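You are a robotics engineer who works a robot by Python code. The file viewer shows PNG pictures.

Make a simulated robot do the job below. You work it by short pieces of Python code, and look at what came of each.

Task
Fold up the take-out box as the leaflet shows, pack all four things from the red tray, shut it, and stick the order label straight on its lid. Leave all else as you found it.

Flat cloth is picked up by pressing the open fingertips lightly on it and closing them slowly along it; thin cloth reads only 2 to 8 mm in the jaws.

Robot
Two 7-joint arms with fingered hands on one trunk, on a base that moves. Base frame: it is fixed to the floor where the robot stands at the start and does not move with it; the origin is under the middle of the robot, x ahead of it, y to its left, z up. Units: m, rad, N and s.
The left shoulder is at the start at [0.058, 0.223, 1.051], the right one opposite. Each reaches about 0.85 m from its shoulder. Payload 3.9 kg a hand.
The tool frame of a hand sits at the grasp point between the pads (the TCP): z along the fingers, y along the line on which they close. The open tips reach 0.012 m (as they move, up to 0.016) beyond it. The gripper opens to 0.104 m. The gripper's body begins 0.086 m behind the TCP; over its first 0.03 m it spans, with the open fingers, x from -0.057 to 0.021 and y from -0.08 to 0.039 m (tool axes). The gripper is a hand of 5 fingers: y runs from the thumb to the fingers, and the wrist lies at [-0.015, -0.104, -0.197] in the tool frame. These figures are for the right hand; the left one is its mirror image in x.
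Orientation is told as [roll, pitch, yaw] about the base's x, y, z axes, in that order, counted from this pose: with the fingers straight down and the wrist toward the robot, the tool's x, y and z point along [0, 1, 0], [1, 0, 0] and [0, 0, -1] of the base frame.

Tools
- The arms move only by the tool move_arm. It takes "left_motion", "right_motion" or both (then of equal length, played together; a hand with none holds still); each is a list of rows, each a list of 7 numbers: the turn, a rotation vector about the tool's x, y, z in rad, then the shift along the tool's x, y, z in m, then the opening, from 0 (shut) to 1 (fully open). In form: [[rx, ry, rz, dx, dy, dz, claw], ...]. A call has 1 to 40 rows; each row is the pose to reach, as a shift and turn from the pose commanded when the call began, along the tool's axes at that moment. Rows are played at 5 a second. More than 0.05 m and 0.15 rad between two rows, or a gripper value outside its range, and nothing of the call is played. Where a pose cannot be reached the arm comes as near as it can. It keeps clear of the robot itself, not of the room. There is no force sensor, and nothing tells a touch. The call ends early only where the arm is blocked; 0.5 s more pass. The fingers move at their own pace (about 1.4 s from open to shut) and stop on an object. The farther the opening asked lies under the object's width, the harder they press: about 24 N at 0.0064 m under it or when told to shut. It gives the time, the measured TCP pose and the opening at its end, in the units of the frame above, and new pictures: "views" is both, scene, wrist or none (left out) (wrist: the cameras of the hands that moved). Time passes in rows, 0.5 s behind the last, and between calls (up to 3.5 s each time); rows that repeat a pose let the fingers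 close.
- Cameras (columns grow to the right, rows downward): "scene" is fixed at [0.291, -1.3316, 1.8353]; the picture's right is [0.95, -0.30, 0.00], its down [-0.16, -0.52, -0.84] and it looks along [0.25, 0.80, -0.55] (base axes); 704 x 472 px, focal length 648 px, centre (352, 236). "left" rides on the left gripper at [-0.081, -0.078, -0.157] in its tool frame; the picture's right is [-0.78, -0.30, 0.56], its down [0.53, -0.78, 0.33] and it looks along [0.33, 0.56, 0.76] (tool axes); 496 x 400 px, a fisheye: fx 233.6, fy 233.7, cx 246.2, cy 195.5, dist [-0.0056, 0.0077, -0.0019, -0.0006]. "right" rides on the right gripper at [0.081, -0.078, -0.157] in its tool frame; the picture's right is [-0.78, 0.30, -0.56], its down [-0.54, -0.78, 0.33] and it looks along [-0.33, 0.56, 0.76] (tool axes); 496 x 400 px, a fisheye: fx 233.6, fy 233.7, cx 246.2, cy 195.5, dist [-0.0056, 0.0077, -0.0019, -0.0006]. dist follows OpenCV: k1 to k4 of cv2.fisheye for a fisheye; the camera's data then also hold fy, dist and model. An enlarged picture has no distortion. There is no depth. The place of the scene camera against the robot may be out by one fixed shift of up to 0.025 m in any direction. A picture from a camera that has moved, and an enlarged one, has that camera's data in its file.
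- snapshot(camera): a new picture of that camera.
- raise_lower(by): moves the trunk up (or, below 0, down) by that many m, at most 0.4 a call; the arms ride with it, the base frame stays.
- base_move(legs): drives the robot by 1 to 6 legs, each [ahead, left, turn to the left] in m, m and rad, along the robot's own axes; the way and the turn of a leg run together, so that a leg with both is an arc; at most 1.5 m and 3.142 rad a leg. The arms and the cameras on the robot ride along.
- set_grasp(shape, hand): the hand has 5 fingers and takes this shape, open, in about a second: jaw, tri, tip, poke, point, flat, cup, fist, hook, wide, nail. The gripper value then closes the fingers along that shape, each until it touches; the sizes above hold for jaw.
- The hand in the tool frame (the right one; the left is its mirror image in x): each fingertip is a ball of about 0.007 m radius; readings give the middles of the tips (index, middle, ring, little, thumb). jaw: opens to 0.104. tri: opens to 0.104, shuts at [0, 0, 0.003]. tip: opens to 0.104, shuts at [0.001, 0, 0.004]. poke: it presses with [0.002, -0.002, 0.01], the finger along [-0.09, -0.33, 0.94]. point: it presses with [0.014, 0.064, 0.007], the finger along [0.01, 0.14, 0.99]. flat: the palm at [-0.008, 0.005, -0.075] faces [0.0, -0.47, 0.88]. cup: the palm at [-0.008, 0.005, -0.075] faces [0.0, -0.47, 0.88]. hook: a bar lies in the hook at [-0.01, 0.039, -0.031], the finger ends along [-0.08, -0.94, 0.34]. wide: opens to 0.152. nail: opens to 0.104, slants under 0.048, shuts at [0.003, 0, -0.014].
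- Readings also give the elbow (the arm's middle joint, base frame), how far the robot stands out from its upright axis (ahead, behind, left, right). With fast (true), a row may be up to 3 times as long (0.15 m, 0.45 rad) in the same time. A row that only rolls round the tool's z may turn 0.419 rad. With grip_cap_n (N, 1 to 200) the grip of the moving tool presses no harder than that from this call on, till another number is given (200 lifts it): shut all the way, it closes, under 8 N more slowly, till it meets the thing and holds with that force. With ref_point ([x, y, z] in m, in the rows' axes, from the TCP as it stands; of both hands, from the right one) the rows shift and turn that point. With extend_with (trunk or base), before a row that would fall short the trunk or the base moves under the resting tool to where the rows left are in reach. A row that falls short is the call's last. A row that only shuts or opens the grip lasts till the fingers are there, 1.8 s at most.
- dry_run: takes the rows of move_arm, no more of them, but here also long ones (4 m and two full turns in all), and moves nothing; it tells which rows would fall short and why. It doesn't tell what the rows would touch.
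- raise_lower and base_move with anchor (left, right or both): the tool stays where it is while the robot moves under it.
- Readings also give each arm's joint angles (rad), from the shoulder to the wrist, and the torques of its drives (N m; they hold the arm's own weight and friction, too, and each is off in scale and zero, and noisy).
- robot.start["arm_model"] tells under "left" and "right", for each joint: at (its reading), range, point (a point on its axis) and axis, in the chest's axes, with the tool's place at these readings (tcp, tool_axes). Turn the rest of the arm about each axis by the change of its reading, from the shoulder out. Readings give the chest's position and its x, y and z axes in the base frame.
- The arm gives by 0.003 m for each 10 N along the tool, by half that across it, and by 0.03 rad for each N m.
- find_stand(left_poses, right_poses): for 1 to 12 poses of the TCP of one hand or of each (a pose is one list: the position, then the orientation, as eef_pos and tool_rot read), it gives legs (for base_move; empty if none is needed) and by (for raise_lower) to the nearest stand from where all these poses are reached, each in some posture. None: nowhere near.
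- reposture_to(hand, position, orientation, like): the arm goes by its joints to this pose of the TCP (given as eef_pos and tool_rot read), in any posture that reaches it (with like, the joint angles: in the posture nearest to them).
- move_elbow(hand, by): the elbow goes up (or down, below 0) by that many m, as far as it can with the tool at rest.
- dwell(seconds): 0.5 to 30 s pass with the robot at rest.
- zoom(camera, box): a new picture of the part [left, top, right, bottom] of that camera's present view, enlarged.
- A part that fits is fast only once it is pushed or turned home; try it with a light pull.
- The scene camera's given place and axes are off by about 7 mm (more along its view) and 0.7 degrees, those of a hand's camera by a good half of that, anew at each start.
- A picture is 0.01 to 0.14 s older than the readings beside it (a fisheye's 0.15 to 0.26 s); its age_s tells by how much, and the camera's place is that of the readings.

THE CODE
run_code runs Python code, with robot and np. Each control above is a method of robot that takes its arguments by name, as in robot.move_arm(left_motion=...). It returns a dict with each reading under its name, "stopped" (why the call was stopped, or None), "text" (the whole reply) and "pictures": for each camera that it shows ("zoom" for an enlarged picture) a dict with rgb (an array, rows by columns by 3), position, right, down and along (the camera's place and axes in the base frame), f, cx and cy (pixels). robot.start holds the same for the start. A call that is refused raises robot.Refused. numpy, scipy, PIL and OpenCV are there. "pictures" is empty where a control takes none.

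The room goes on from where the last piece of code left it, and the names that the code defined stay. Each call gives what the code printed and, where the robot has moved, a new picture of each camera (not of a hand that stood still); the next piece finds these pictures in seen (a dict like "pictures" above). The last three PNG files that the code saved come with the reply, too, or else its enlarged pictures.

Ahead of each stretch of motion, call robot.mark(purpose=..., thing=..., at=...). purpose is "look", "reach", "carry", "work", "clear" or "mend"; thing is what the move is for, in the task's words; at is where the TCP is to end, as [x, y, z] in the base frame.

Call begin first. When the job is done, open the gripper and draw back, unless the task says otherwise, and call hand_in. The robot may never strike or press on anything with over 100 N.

Request:
begin()

```text
The code runs in /workdir/runs/start0.
time: 0.0
left_eef_pos: [0.4999, 0.321, 1.0386]
left_tool_rot: [0.0, 0.002, 0.0]
left_width: 0.1037
left_shape: jaw
left_fingertips: [[-0.0057, 0.0584, 0.0032], [0.011, 0.0592, 0.0041], [0.0279, 0.0604, 0.0004], [0.0431, 0.0571, -0.0188], [0.0001, -0.0592, 0.0029]]
left_joint angles: [1.459, 0.946, -0.518, 1.897, 1.157, -1.918, 0.604]
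left_joint torques: [9.29, 1.49, 3.39, 0.76, -0.26, 0.47, 0.06]
left_elbow: [0.2538, 0.4838, 1.0119]
right_eef_pos: [0.5666, -0.1547, 0.9853]
right_tool_rot: [0.001, 0.001, 0.0]
right_width: 0.1035
right_shape: jaw
right_fingertips: [[0.0061, 0.0578, 0.0026], [-0.0108, 0.0591, 0.0037], [-0.0281, 0.0589, 0.0005], [-0.0431, 0.0572, -0.0192], [-0.0001, -0.059, 0.0025]]
right_joint angles: [1.649, 0.63, -1.014, 1.784, -2.124, 1.74, -2.203]
right_joint torques: [15.36, 0.7, 6.83, -0.26, -0.72, -0.41, 0.01]
right_elbow: [0.3301, -0.4028, 1.0344]
trunk travel left (down, up): [-0.175, 0.216]
robot x, y, heading: [0.0013, 0.0009, 0.004]
stands out: [0.643, 0.423, 0.564, 0.479]
chest position: [0.0207, 0.0012, 1.0572]
chest axes: [[0.9857, -0.0001, -0.1687], [0.0, 1.0, -0.0007], [0.1687, 0.0007, 0.9857]]
at 0 s; pictures: scene, right, left
```

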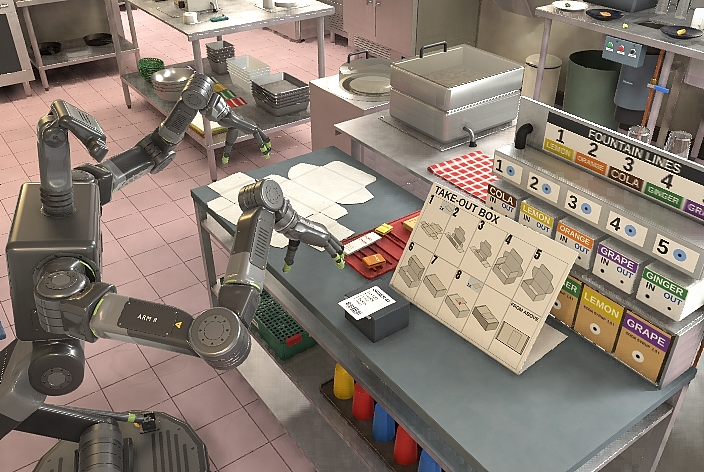

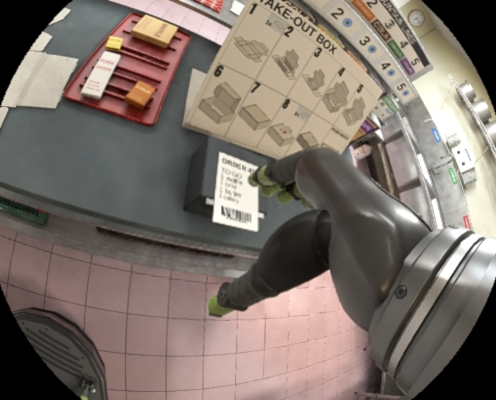

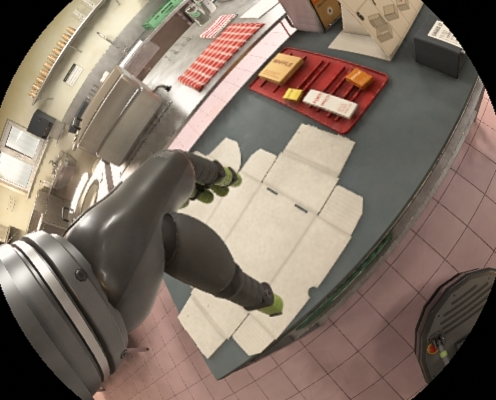

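```python
from PIL import Image
print(robot.start.keys())
print(robot.start['arm_model'])
z=robot.zoom(camera='scene',box=[385,175,585,380])
print(z.keys()); print({k:(v if k!='rgb' else v.shape) for k,v in z['pictures']['zoom'].items()})
Image.fromarray(z['pictures']['zoom']['rgb']).save('a.png')
z=robot.zoom(camera='scene',box=[190,140,430,290])
Image.fromarray(z['pictures']['zoom']['rgb']).save('b.png')
z=robot.zoom(camera='right',box=[180,0,390,170])
Image.fromarray(z['pictures']['zoom']['rgb']).save('c.png')
```

```text
dict_keys(['stopped', 'text', 'time', 'left_eef_pos', 'left_tool_rot', 'left_width', 'left_shape', 'left_fingertips', 'left_joint angles', 'left_joint torques', 'left_elbow', 'right_eef_pos', 'right_tool_rot', 'right_width', 'right_shape', 'right_fingertips', 'right_joint angles', 'right_joint torques', 'right_elbow', 'trunk travel left (down, up)', 'robot x, y, heading', 'stands out', 'chest position', 'chest axes', 'pictures', 'arm_model'])
{'left': {'at': [1.45875, 0.94597, -0.51801, 1.89682, 1.15646, -1.91777, 0.60423], 'range': [[-1.15192, 2.96706], [-0.40143, 2.56563], [-2.56563, 2.56563], [0.03491, 2.51327], [-2.86234, 2.86234], [-2.00713, 2.00713], [-3.00197, 3.00197]], 'point': [[0.0376, 0.1528, 0.0004], [0.0376, 0.2223, 0.0005], [0.0947, 0.302, -0.0058], [0.2379, 0.4823, -0.0039], [0.2794, 0.444, 0.0772], [0.3374, 0.3341, 0.241], [0.3775, 0.3341, 0.2033]], 'axis': [[0.0001, -1.0, -0.0007], [0.1096, -0.0007, 0.994], [-0.5813, -0.8112, 0.0636], [0.6462, -0.5077, -0.5698], [-0.2822, 0.5347, -0.7965], [-0.3889, -0.8228, -0.4145], [-0.7287, -0.0005, 0.6848]], 'slides': [False, False, False, False, False, False, False], 'tcp': [0.4739, 0.3192, 0.0643], 'tool_axes': [[-0.0002, 1.0, 0.0006], [0.9855, 0.0001, 0.1699], [0.1699, 0.0006, -0.9855]]}, 'right':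 {'at': [1.64864, 0.63059, -1.01491, 1.78373, -2.12476, 1.73974, -2.20313], 'range': [[-1.15192, 2.96706], [-0.40143, 2.56563], [-2.56563, 2.56563], [0.03491, 2.51327], [-2.86234, 2.86234], [-2.00713, 2.00713], [-3.00197, 3.00197]], 'point': [[0.0376, -0.1543, 0.0002], [0.0376, -0.2238, 0.0002], [0.1168, -0.2817, 0.0065], [0.3105, -0.4032, 0.0326], [0.355, -0.3349, 0.0885], [0.4118, -0.1715, 0.1996], [0.4519, -0.1715, 0.1619]], 'axis': [[0.0001, -1.0, -0.0007], [0.08, 0.0007, -0.9968], [0.8051, -0.5896, 0.0642], [-0.3781, -0.4268, 0.8215], [0.2765, 0.7948, 0.5402], [-0.5525, 0.5914, -0.5873], [0.7286, 0.0006, -0.6849]], 'slides': [False, False, False, False, False, False, False], 'tcp': [0.5482, -0.1564, 0.0229], 'tool_axes': [[-0.0001, 1.0, 0.0007], [0.9855, 0.0, 0.1697], [0.1697, 0.0007, -0.9855]]}}
dict_keys(['stopped', 'text', '2.30 times; it has an f, cx and cy of its own', 'pictures'])
{'position': array([ 0.291 , -1.3316,  1.8353]), 'right': array([ 0.9542, -0.2991,  0.    ]), 'down': array([-0.1643, -0.524 , -0.8357]), 'along': array([ 0.25  ,  0.7975, -0.5491]), 'f': 1492.9, 'cx': 45.8, 'cy': 140.4, 'age_s': 0.045, 'rgb': (472, 704, 3)}
at 0 s; pictures: a.png, b.png, c.png
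```

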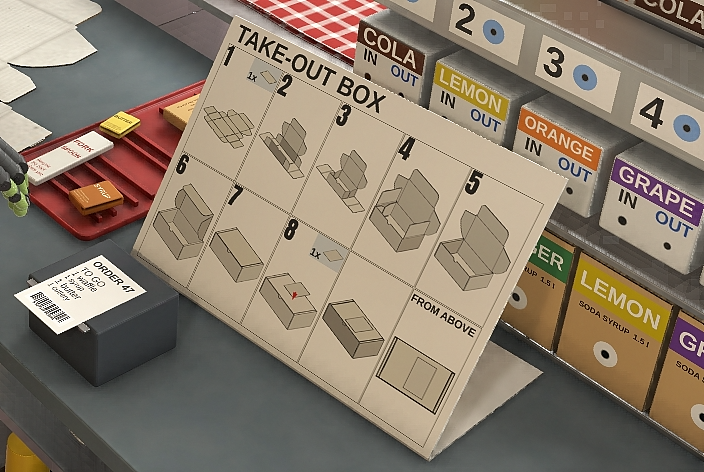

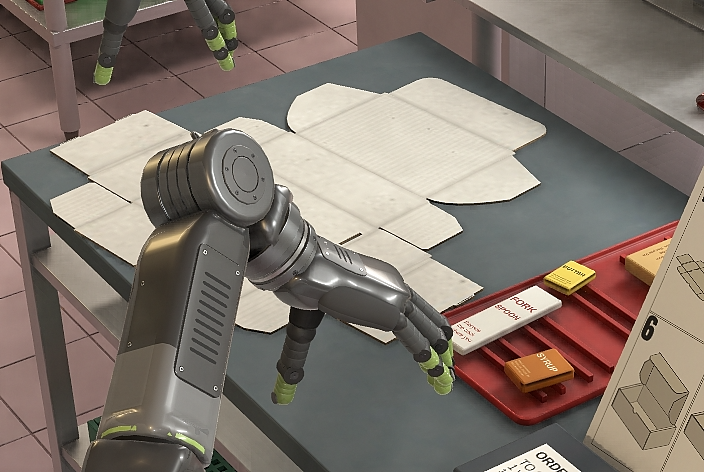

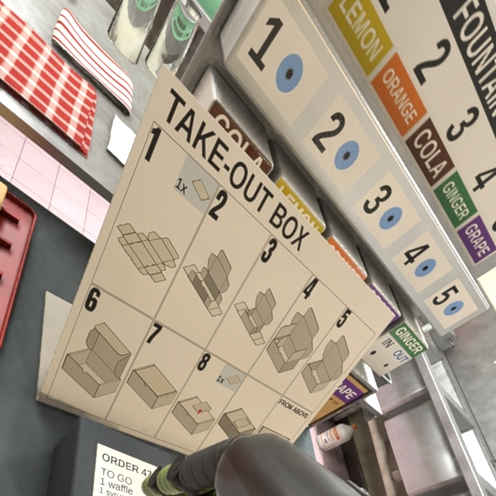

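```python
import cv2
def Z(cam,box,name=None):
    z=robot.zoom(camera=cam,box=box)['pictures']['zoom']
    if name: Image.fromarray(z['rgb']).save(name)
    return z
a=Z('scene',[410,195,510,275],'a.png')
b=Z('scene',[470,220,570,315],'b.png')
c=Z('scene',[390,240,490,330],'c.png')
```

```text
at 0 s; pictures: a.png, b.png, c.png
```

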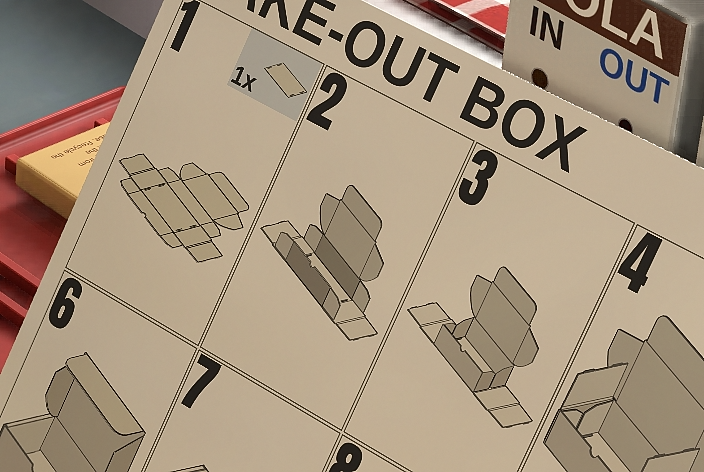

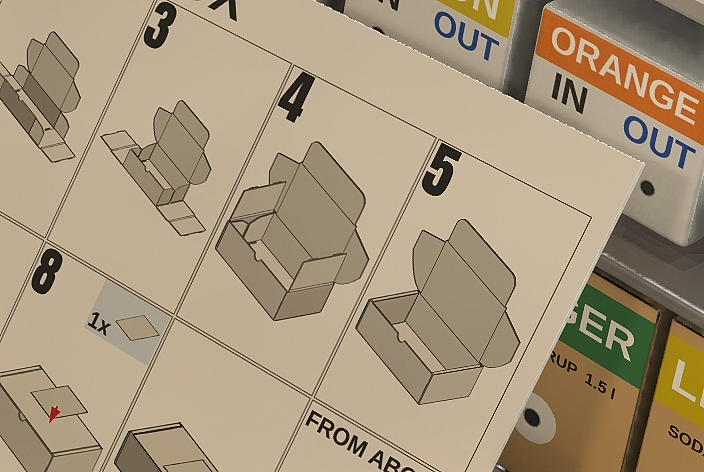

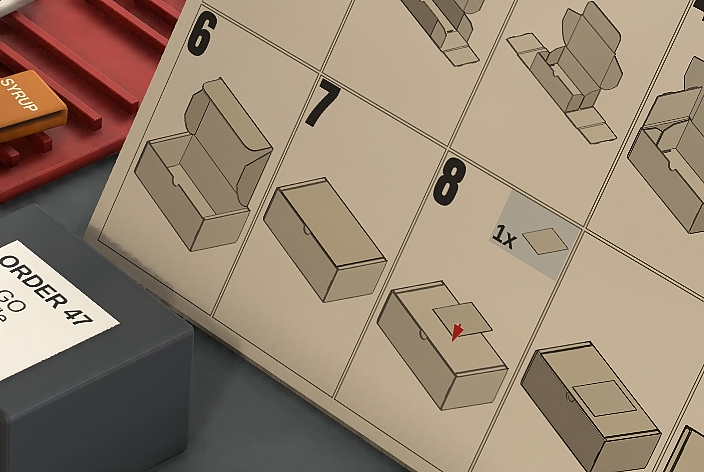

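```python
S0=robot.start['pictures']['scene']
print({k:(v if k!='rgb' else v.shape) for k,v in S0.items()})
def ray(p,u,v):
    d=p['along']+p['right']*(u-p['cx'])/p['f']+p['down']*(v-p['cy'])/p.get('fy',p['f'])
    return d/np.linalg.norm(d)
def tilemosaic(cam,box,scale=6):
    # compose zoom tiles into one big picture of the camera
    l,t,r,b=box
    out=np.zeros(((b-t)*scale,(r-l)*scale,3),np.uint8)
    P=robot.snapshot(camera=cam)['pictures'][cam]
    U,V=np.meshgrid(l+(np.arange((r-l)*scale)+.5)/scale-.5,t+(np.arange((b-t)*scale)+.5)/scale-.5)
    D=P['along'][None,None]+P['right']*((U-P['cx'])/P['f'])[...,None]+P['down']*((V-P['cy'])/P['f'])[...,None]
    for y in range(t,b,70):
        for x in range(l,r,105):
            z=Z(cam,[x-3,y-3,x+110,y+75])
            zz=D@z['along']; u=z['cx']+z['f']*(D@z['right'])/zz; v=z['cy']+z['f']*(D@z['down'])/zz
            w=cv2.remap(z['rgb'],u.astype('f4'),v.astype('f4'),cv2.INTER_LINEAR)
            m=(u>3)&(u<z['rgb'].shape[1]-4)&(v>3)&(v<z['rgb'].shape[0]-4)
            out[m]=w[m]
    return out
M=tilemosaic('scene',[385,175,585,380])
src=np.float32([[435,181.5],[577.5,253],[520,374],[390,288]])
src=(src-[385,175])*6
H=cv2.getPerspectiveTransform(src.astype('f4'),np.float32([[0,0],[2000,0],[2000,1400],[0,1400]]))
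W=cv2.warpPerspective(M,H,(2000,1400),flags=cv2.INTER_CUBIC)
Image.fromarray(W[150:800,:1220]).save('a.png');Image.fromarray(W[150:800,1100:]).save('b.png');Image.fromarray(W[700:,:]).save('c.png')
```

```text
{'position': array([ 0.291 , -1.3316,  1.8353]), 'right': array([ 0.9542, -0.2991,  0.    ]), 'down': array([-0.1643, -0.524 , -0.8357]), 'along': array([ 0.25  ,  0.7975, -0.5491]), 'f': 648.4, 'cx': 352.0, 'cy': 236.0, 'age_s': 0.045, 'rgb': (472, 704, 3)}
at 0 s; pictures: a.png, b.png, c.png
```

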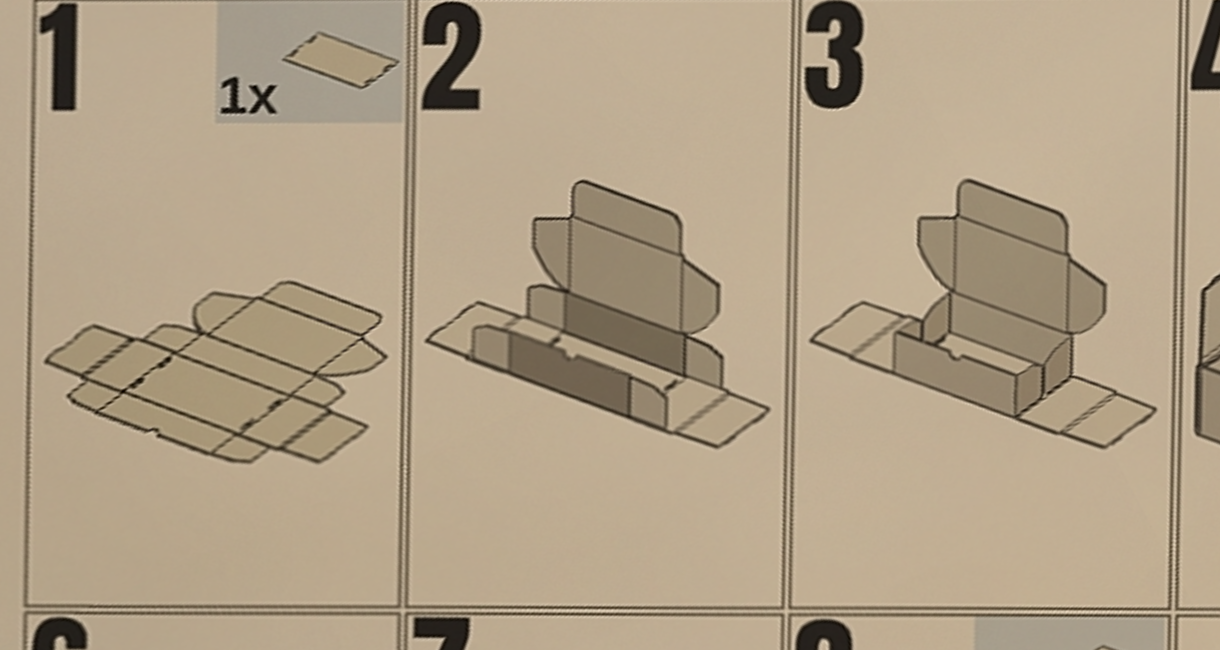

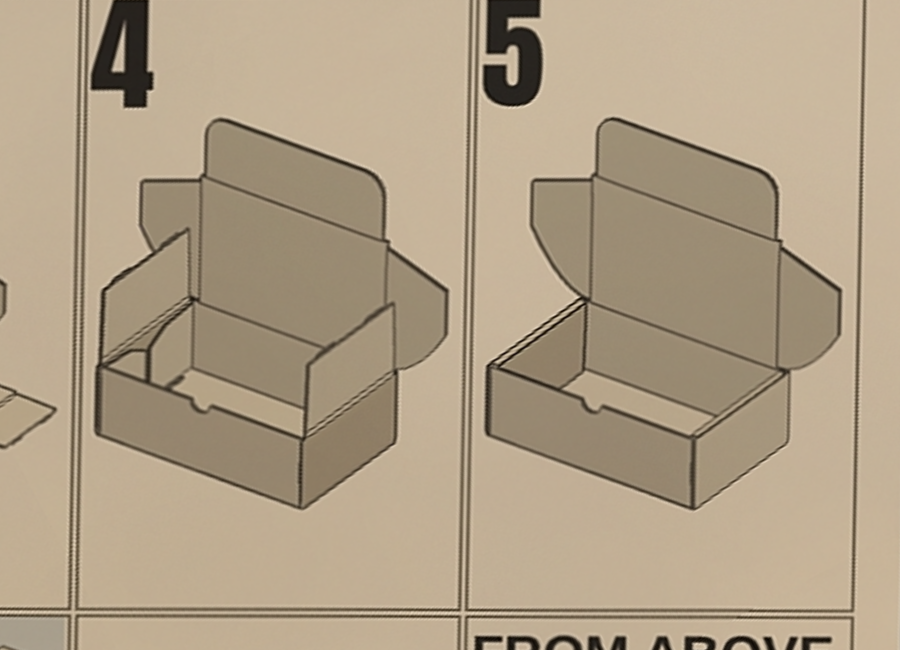

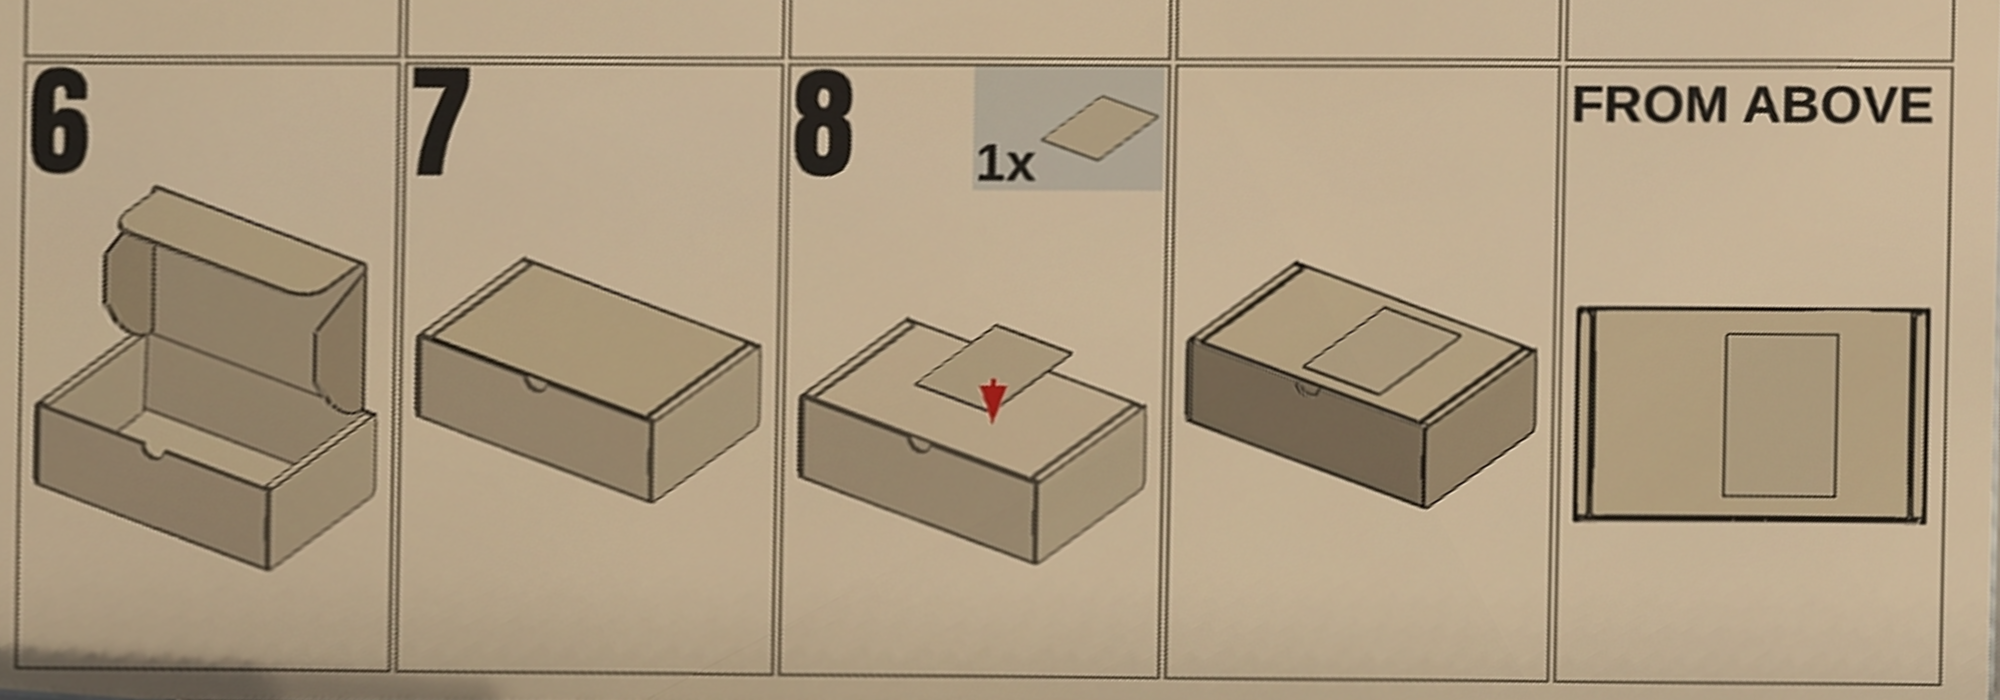

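```python
for c in ['left','right']:
    print({k:(v if k!='rgb' else v.shape) for k,v in robot.start['pictures'][c].items()})
a=Z('left',[150,90,390,380],'a.png');print({k:(v if k!='rgb' else v.shape) for k,v in a.items()})
b=Z('left',[240,30,400,150],'b.png')
c=Z('right',[0,0,200,140],'c.png')
```

```text
{'position': array([0.4235, 0.2393, 1.1961]), 'right': array([-0.2965, -0.7764, -0.5562]), 'down': array([-0.7777,  0.5343, -0.3311]), 'along': array([ 0.5542,  0.3345, -0.7623]), 'f': 233.6, 'cx': 246.2, 'cy': 195.5, 'fy': 233.7, 'dist': array([-0.0056,  0.0077, -0.0019, -0.0006]), 'model': 'fisheye', 'age_s': 0.219, 'rgb': (400, 496, 3)}
{'position': array([ 0.4892, -0.0734,  1.1412]), 'right': array([ 0.2974, -0.7758,  0.5565]), 'down': array([-0.778 , -0.5348, -0.3299]), 'along': array([ 0.5534, -0.3348, -0.7626]), 'f': 233.6, 'cx': 246.2, 'cy': 195.5, 'fy': 233.7, 'dist': array([-0.0056,  0.0077, -0.0019, -0.0006]), 'model': 'fisheye', 'age_s': 0.246, 'rgb': (400, 496, 3)}
{'position': array([0.4235, 0.2393, 1.1961]), 'right': array([-0.2965, -0.7764, -0.5562]), 'down': array([-0.7777,  0.5343, -0.3311]), 'along': array([ 0.5542,  0.3345, -0.7623]), 'f': 275.6, 'cx': 194.3, 'cy': 156.1, 'age_s': 0.219, 'rgb': (496, 496, 3)}
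at 0 s; pictures: a.png, b.png, c.png
```

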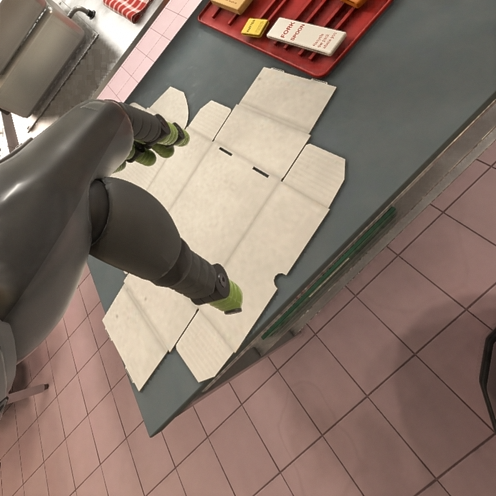

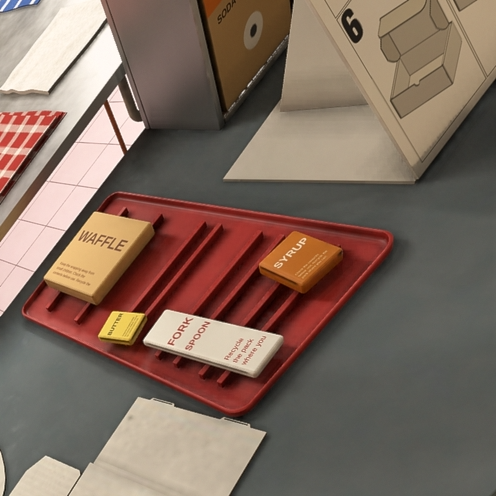

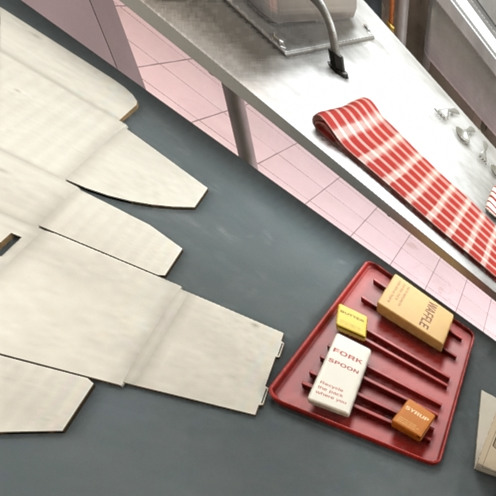

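```python
def tri(*obs):
    A=np.zeros((3,3));B=np.zeros(3)
    for p,u,v in obs:
        d=ray(p,u,v);Mx=np.eye(3)-np.outer(d,d);A+=Mx;B+=Mx@p['position']
    X=np.linalg.solve(A,B)
    err=[np.linalg.norm(np.cross(X-p['position'],ray(p,u,v))) for p,u,v in obs]
    return X.round(4),np.round(err,4)
print(tri((b,265.5,432),(c,257,414)))
print(tri((b,138,397),(c,283,334)))
print('ear',tri((b,46,456),(c,183,250)),tri((b,80,470),(c,165,274)))
print('fork',tri((b,283,337),(c,348,414)),tri((b,163,310),(c,371,349)))
print('waffle',tri((b,96,211),(c,454,315)), tri((b,44,278),(c,393,273)))
def proj(p,X):
    X=np.asarray(X,float);D=X-p['position']
    x=D@p['right'];y=D@p['down'];z=D@p['along']
    if p.get('model')=='fisheye':
        r=np.hypot(x,y)+1e-12;th=np.arctan2(r,z);k=p['dist']
        td=th*(1+k[0]*th**2+k[1]*th**4+k[2]*th**6+k[3]*th**8)
        return np.stack([p['cx']+p['f']*td*x/r,p['cy']+p['fy']*td*y/r],-1)
    zz=np.where(z>1e-6,z,1e-6)
    return np.stack([p['cx']+p['f']*x/zz,p['cy']+p['f']*y/zz],-1)
def onz(p,u,v,z):
    d=ray(p,u,v);return (p['position']+d*(z-p['position'][2])/d[2])
```

```text
(array([0.6649, 0.1579, 0.8014]), array([0.0024, 0.0024]))
(array([0.781 , 0.2224, 0.8012]), array([0.0039, 0.0039]))
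ear (array([0.7944, 0.3351, 0.8004]), array([0.0031, 0.0031])) (array([0.748 , 0.3091, 0.8034]), array([0.0022, 0.0022]))
fork (array([0.724 , 0.103 , 0.8164]), array([0.0032, 0.0032])) (array([0.8439, 0.1554, 0.8148]), array([0.0038, 0.0038]))
waffle (array([1.0473, 0.1377, 0.8237]), array([0.0044, 0.0044])) (array([1.0094, 0.2307, 0.8269]), array([0.0051, 0.0051]))
at 0 s; pictures: none, as the robot has not moved
```

```python
from PIL import ImageDraw
def ortho(pics,z,xr,yr,res=0.001,grid=0.05,name=None):
    # picture: up=+x, left=+y
    xs=np.arange(xr[1],xr[0],-res);ys=np.arange(yr[1],yr[0],-res)
    Y,X=np.meshgrid(ys,xs);P=np.stack([X,Y,np.full_like(X,z)],-1)
    out=np.zeros(X.shape+(3,),np.uint8)
    for p in pics:
        uv=proj(p,P).astype('f4');h,w=p['rgb'].shape[:2]
        im=cv2.remap(p['rgb'],uv[...,0]-.5*p.get('half',1),uv[...,1]-.5*p.get('half',1),cv2.INTER_CUBIC)
        m=(uv[...,0]>2)&(uv[...,0]<w-2)&(uv[...,1]>2)&(uv[...,1]<h-2)
        out[m]=im[m]
    I=Image.fromarray(out)
    if grid:
        d=ImageDraw.Draw(I,'RGBA')
        for x in np.arange(np.ceil(xr[0]/grid)*grid,xr[1],grid):
            v=(xr[1]-x)/res;d.line([(0,v),(I.width,v)],fill=(0,255,255,70));d.text((2,v),'%.2f'%x,fill=(255,255,0))
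        for y in np.arange(np.ceil(yr[0]/grid)*grid,yr[1],grid):
            u=(yr[1]-y)/res;d.line([(u,0),(u,I.height)],fill=(0,255,255,70));d.text((u,2),'%.2f'%y,fill=(255,255,0))
    if name:I.save(name)
    return I
def tiles(cam,box,w,h):
    l,t,r,b=box;T=[]
    for y in range(t,b,h):
        for x in range(l,r,w):
            try:T.append(Z(cam,[max(x-4,0),max(y-4,0),x+w+4,y+h+4]))
            except Exception as e: print(e)
    return T
TS=tiles('scene',[180,130,480,350],100,66)
TL=tiles('left',[150,20,470,380],80,72)
TR=tiles('right',[0,0,300,250],75,63)
ortho(TS,0.801,[0.3,1.15],[-0.35,0.9],name='a.png')
ortho(TL,0.801,[0.3,1.15],[-0.35,0.9],name='b.png')
ortho(TR,0.801,[0.3,1.15],[-0.35,0.9],name='c.png')
```

```text
at 0 s; pictures: a.png, b.png, c.png
```

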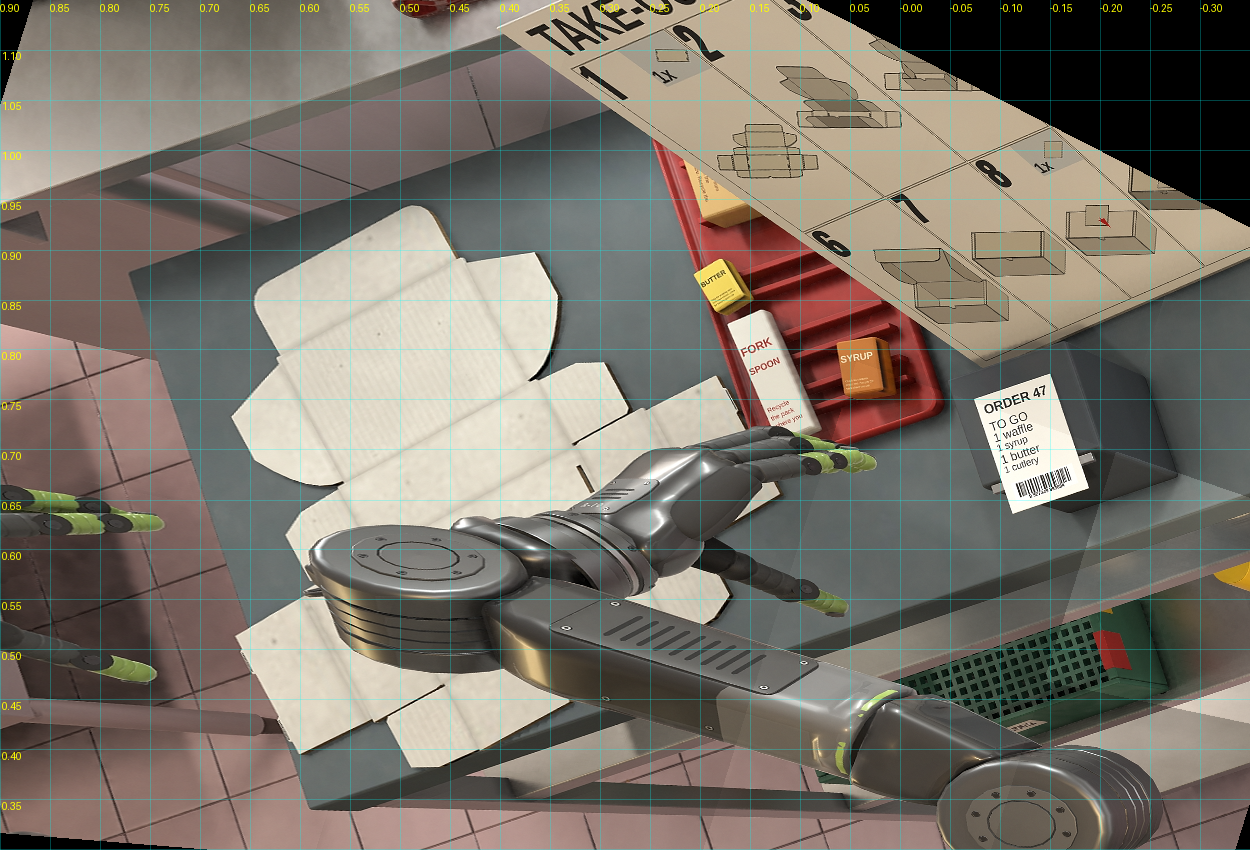

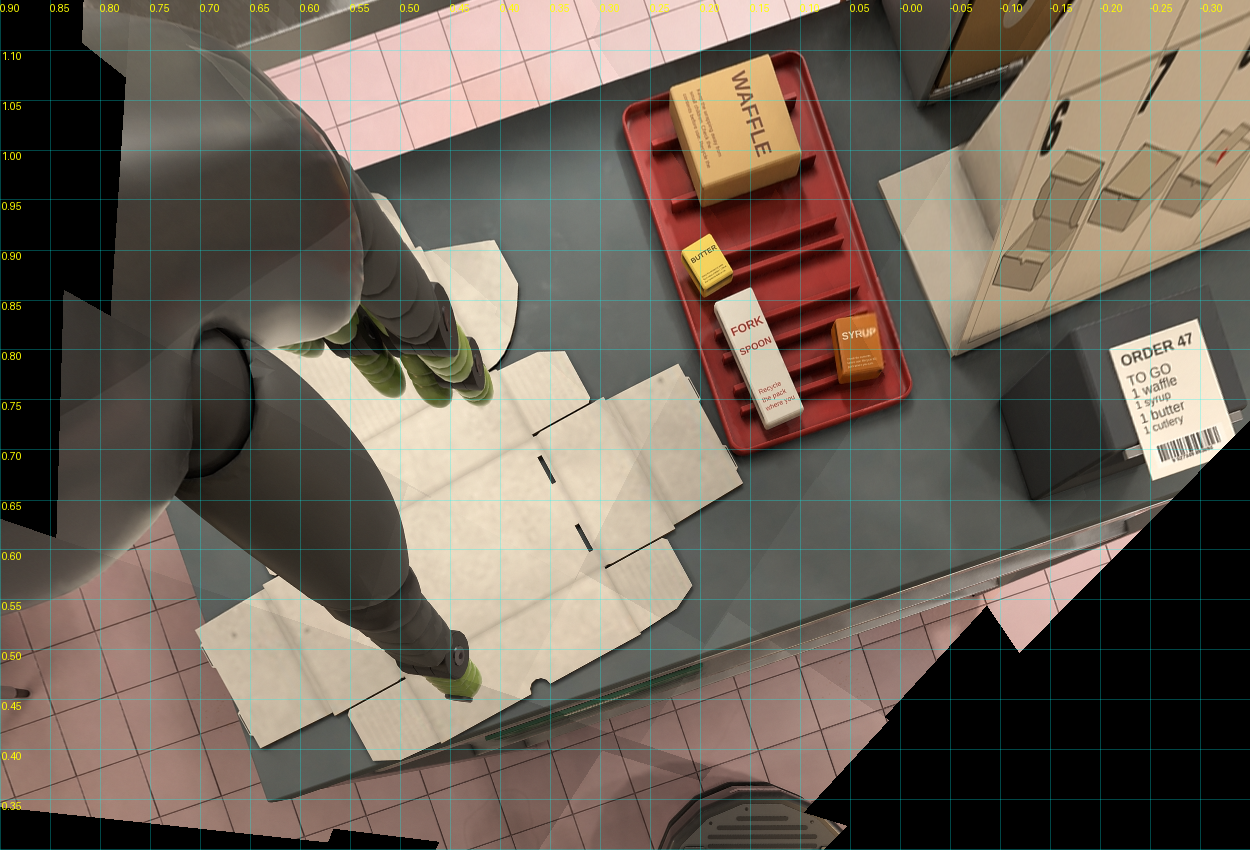

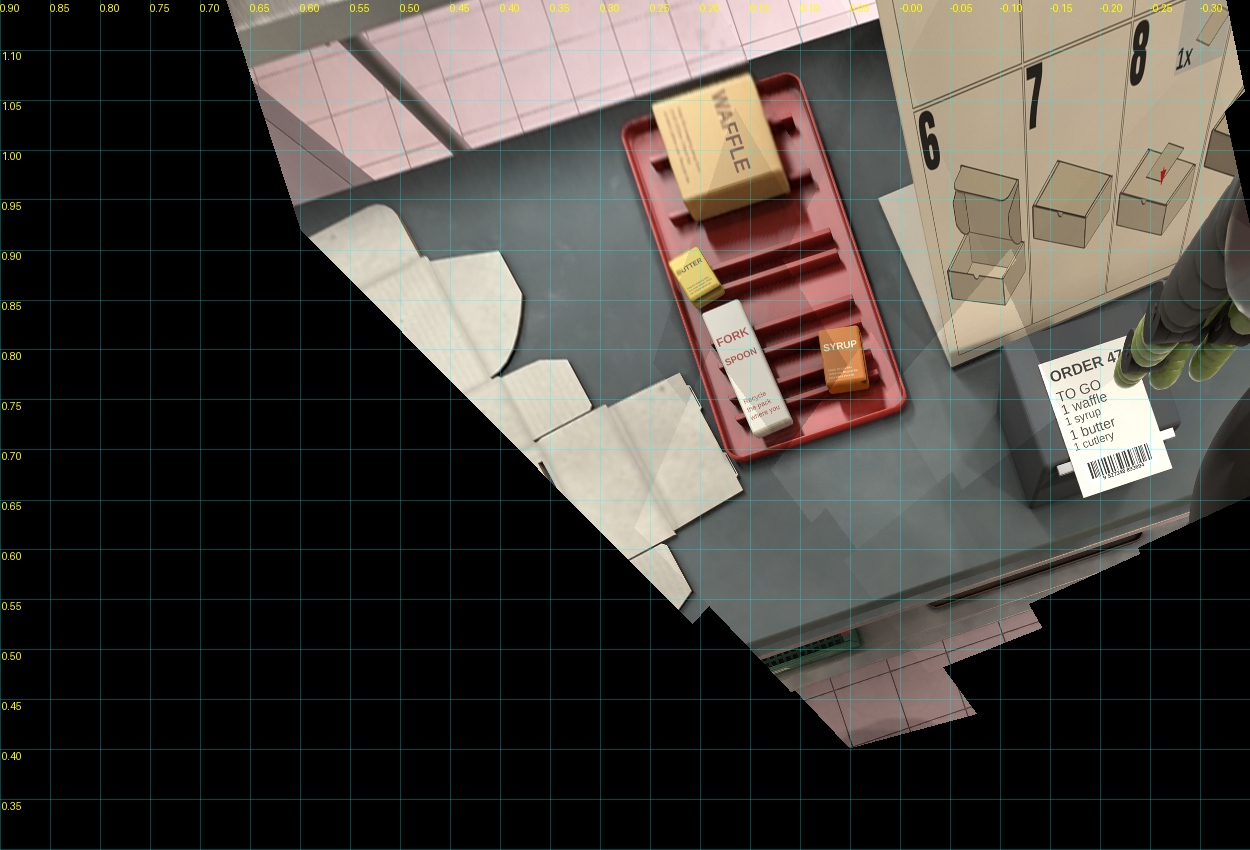

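```python
Z('scene',[300,155,400,222],'a.png');Z('scene',[195,160,295,250],'b.png');Z('scene',[280,200,380,267],'c.png')
```

```text
at 0 s; pictures: a.png, b.png, c.png
```

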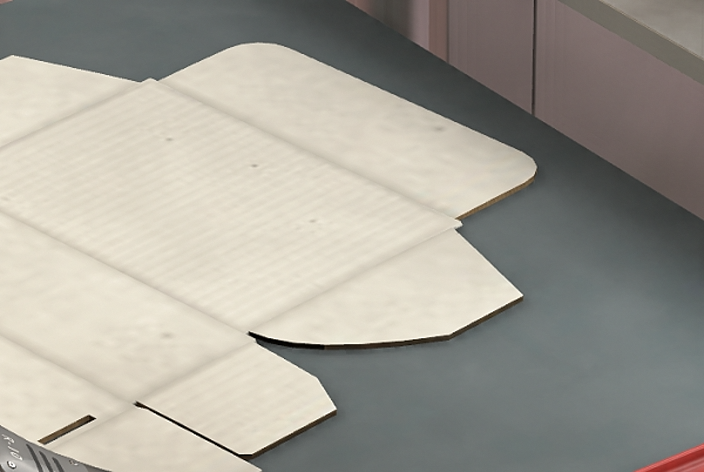

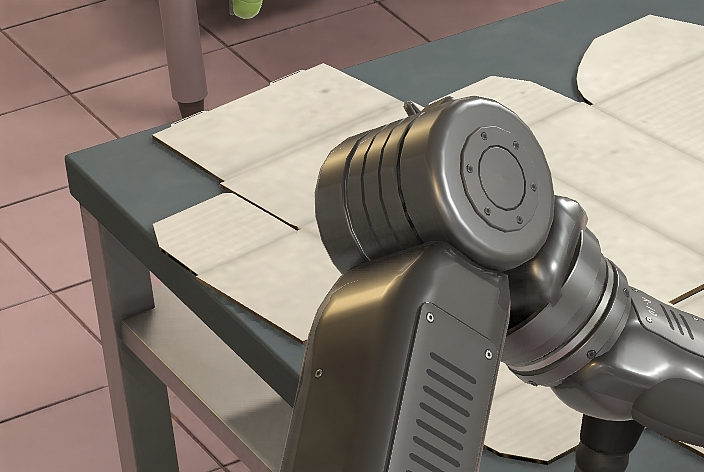

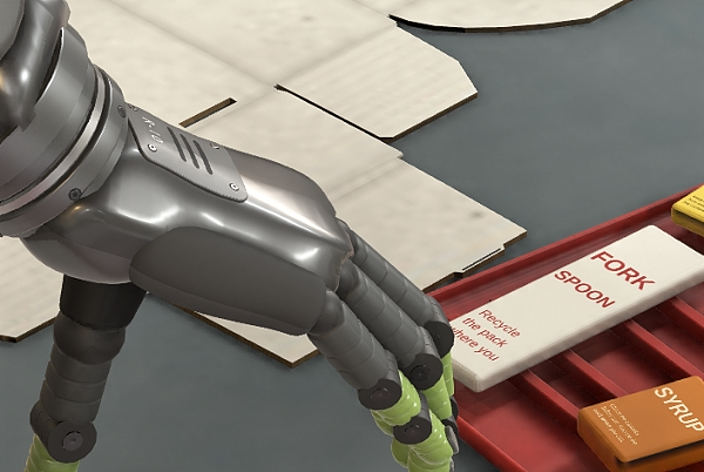

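```python
Z('left',[270,115,375,220],'a.png');Z('left',[170,260,290,380],'b.png');Z('right',[5,20,95,110],'c.png')
```

```text
at 0 s; pictures: a.png, b.png, c.png
```

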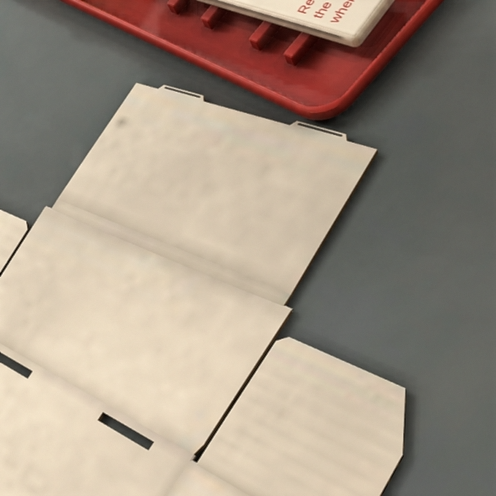

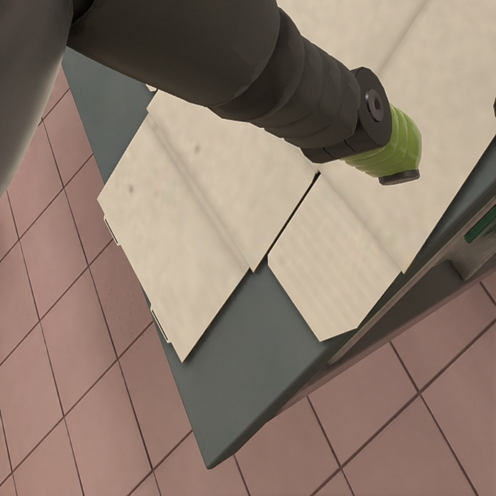

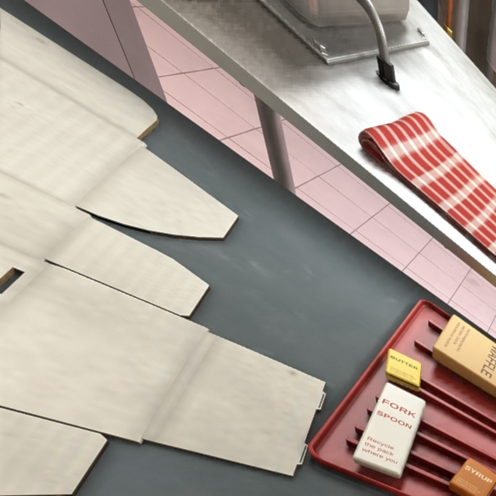

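```python
def orthoF(pics,O,ex,ey,xr,yr,res=0.0005,grid=0.02,name=None):
    # plane through O spanned by ex (up in picture), ey (left in picture)
    O=np.array(O,float);ex=np.array(ex,float);ey=np.array(ey,float)
    xs=np.arange(xr[1],xr[0],-res)-res/2;ys=np.arange(yr[1],yr[0],-res)-res/2
    Y,X=np.meshgrid(ys,xs);P=O+X[...,None]*ex+Y[...,None]*ey
    out=np.zeros(X.shape+(3,),np.uint8)
    for p in pics:
        uv=proj(p,P).astype('f4');h,w=p['rgb'].shape[:2]
        im=cv2.remap(p['rgb'],uv[...,0]-.5,uv[...,1]-.5,cv2.INTER_CUBIC)
        m=(uv[...,0]>2)&(uv[...,0]<w-2)&(uv[...,1]>2)&(uv[...,1]<h-2)
        out[m]=im[m]
    I=Image.fromarray(out)
    if grid:
        d=ImageDraw.Draw(I,'RGBA')
        for x in np.arange(np.ceil(xr[0]/grid)*grid,xr[1],grid):
            v=(xr[1]-x)/res;d.line([(0,v),(I.width,v)],fill=(0,160,255,60));d.text((2,v),'%d'%round(x*1000),fill=(255,255,0))
        for y in np.arange(np.ceil(yr[0]/grid)*grid,yr[1],grid):
            u=(yr[1]-y)/res;d.line([(u,0),(u,I.height)],fill=(0,160,255,60));d.text((u,2),'%d'%round(y*1000),fill=(255,255,0))
    if name:I.save(name)
    return I
h=np.radians(28.6);ex=np.array([np.cos(h),np.sin(h),0]);ey=np.array([-np.sin(h),np.cos(h),0])
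orthoF(TL,[0.593,0.431,0.801],ex,ey,[-0.18,0.40],[-0.32,0.32],name='a.png')
orthoF(TS,[0.585,0.392,0.801],ex,ey,[-0.18,0.40],[-0.32,0.32],name='b.png')
zl=Z('left',[400,250,496,400],'c.png')
for z in (0.15,0.2,0.25,0.3): print(z,onz(S0,207,455,z),onz(S0,165,422,z),onz(S0,200,440,z))
```

```text
0.15 [0.25273069 0.06187495 0.15      ] [0.13648174 0.23537784 0.15      ] [0.23832838 0.12691127 0.15      ]
0.2 [0.25386608 0.0205329  0.2       ] [0.14106604 0.18888826 0.2       ] [0.23989106 0.08363971 0.2       ]
0.25 [ 0.25500146 -0.02080914  0.25      ] [0.14565033 0.14239867 0.25      ] [0.24145373 0.04036815 0.25      ]
0.3 [ 0.25613685 -0.06215118  0.3       ] [0.15023463 0.09590909 0.3       ] [ 0.24301641 -0.00290341  0.3       ]
at 0 s; pictures: a.png, b.png, c.png
```

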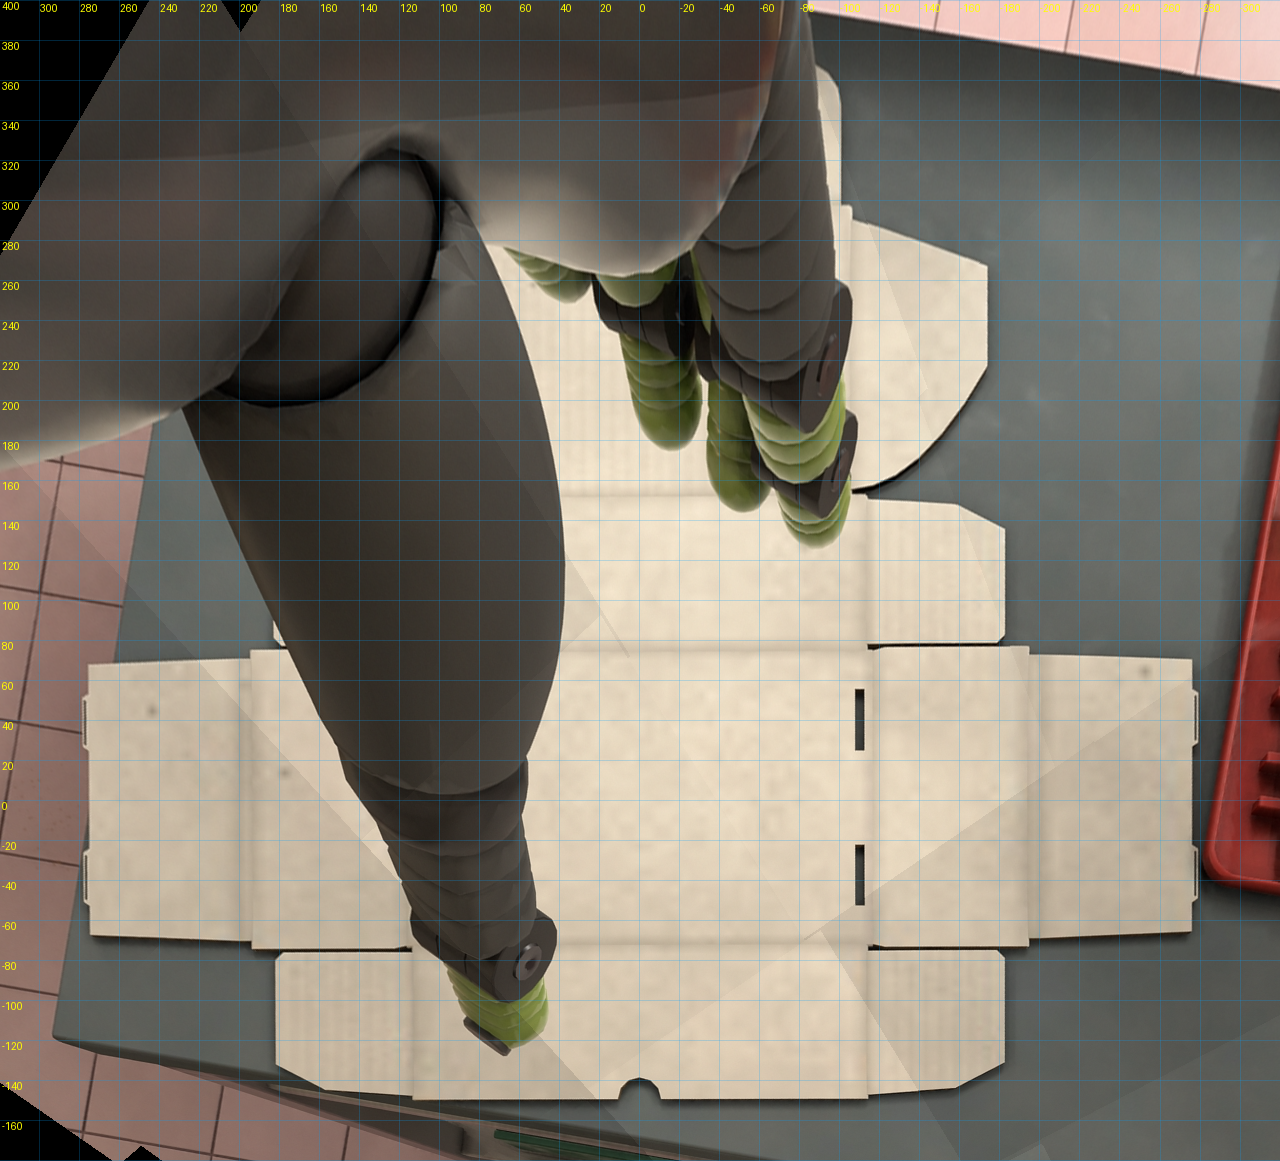

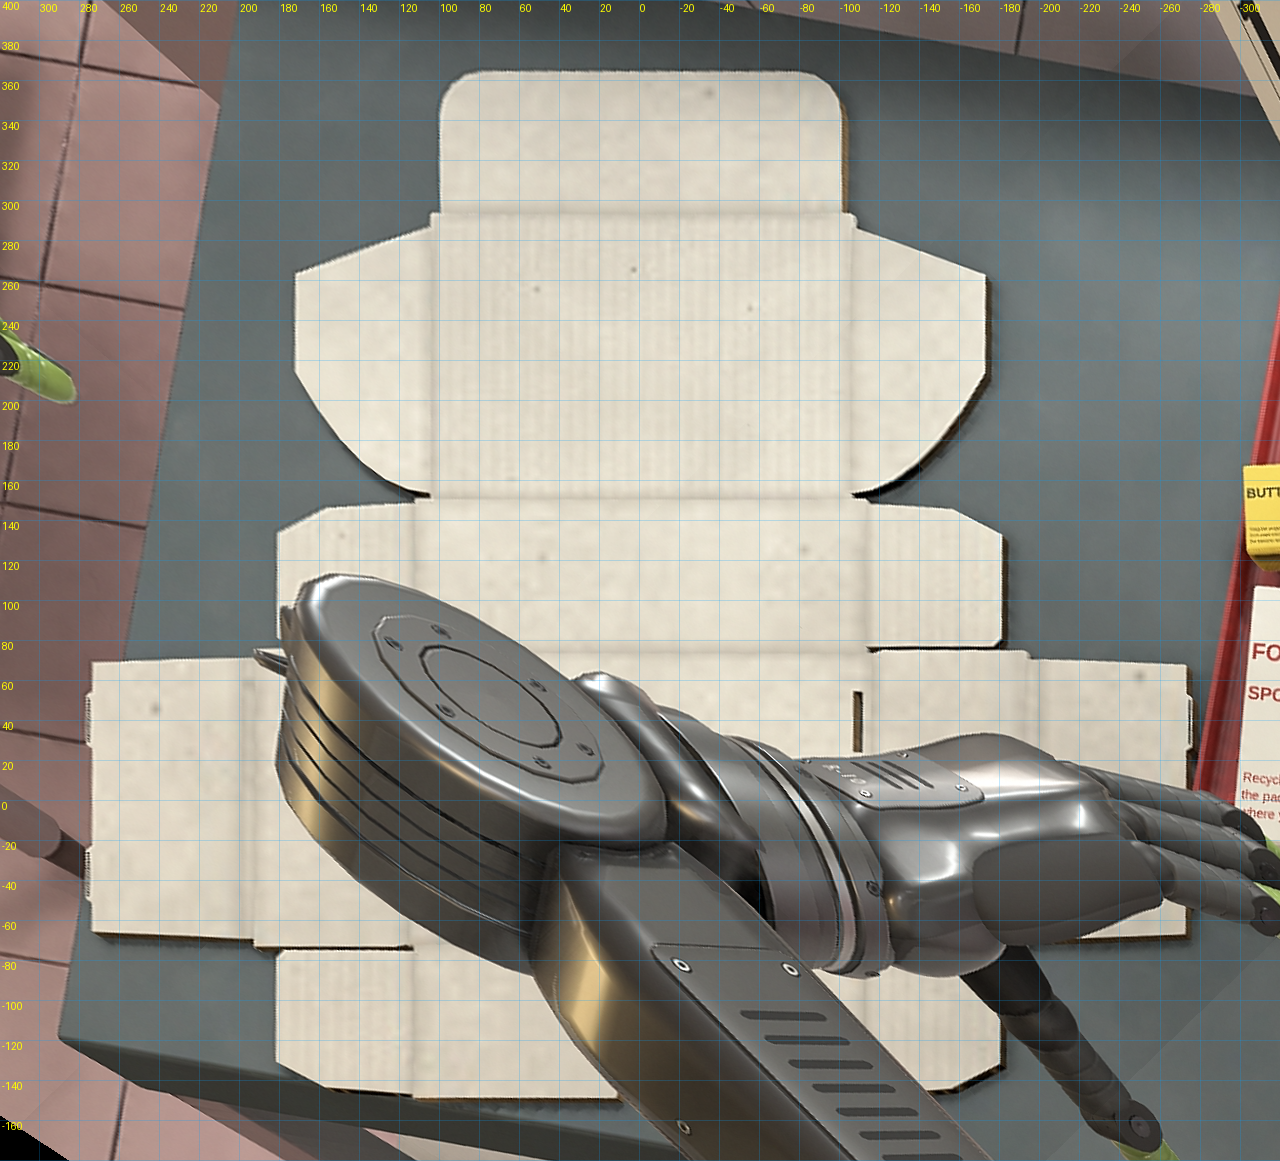

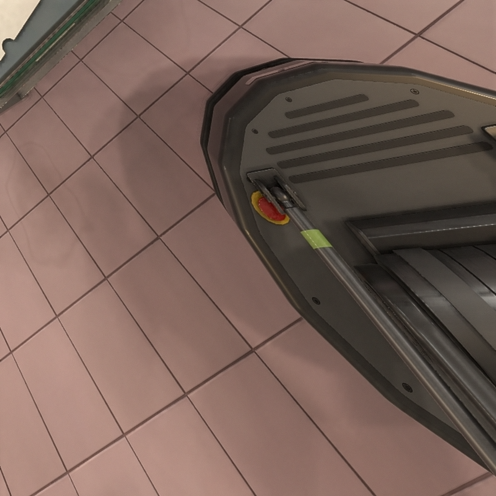

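```python
Z('scene',[265,205,365,280],'a.png');Z('scene',[195,95,295,175],'b.png');Z('right',[190,260,270,340],'c.png')
print(robot.find_stand(left_poses=[[0.55,0.55,0.83,0,0,0.5]],right_poses=[[0.65,0.3,0.83,0,0,0.5]])['text'])
```

```text
legs: [[0.15, 0.15, 0.0]]
by: 0.0
at 0 s; pictures: scene, a.png, b.png, c.png
```

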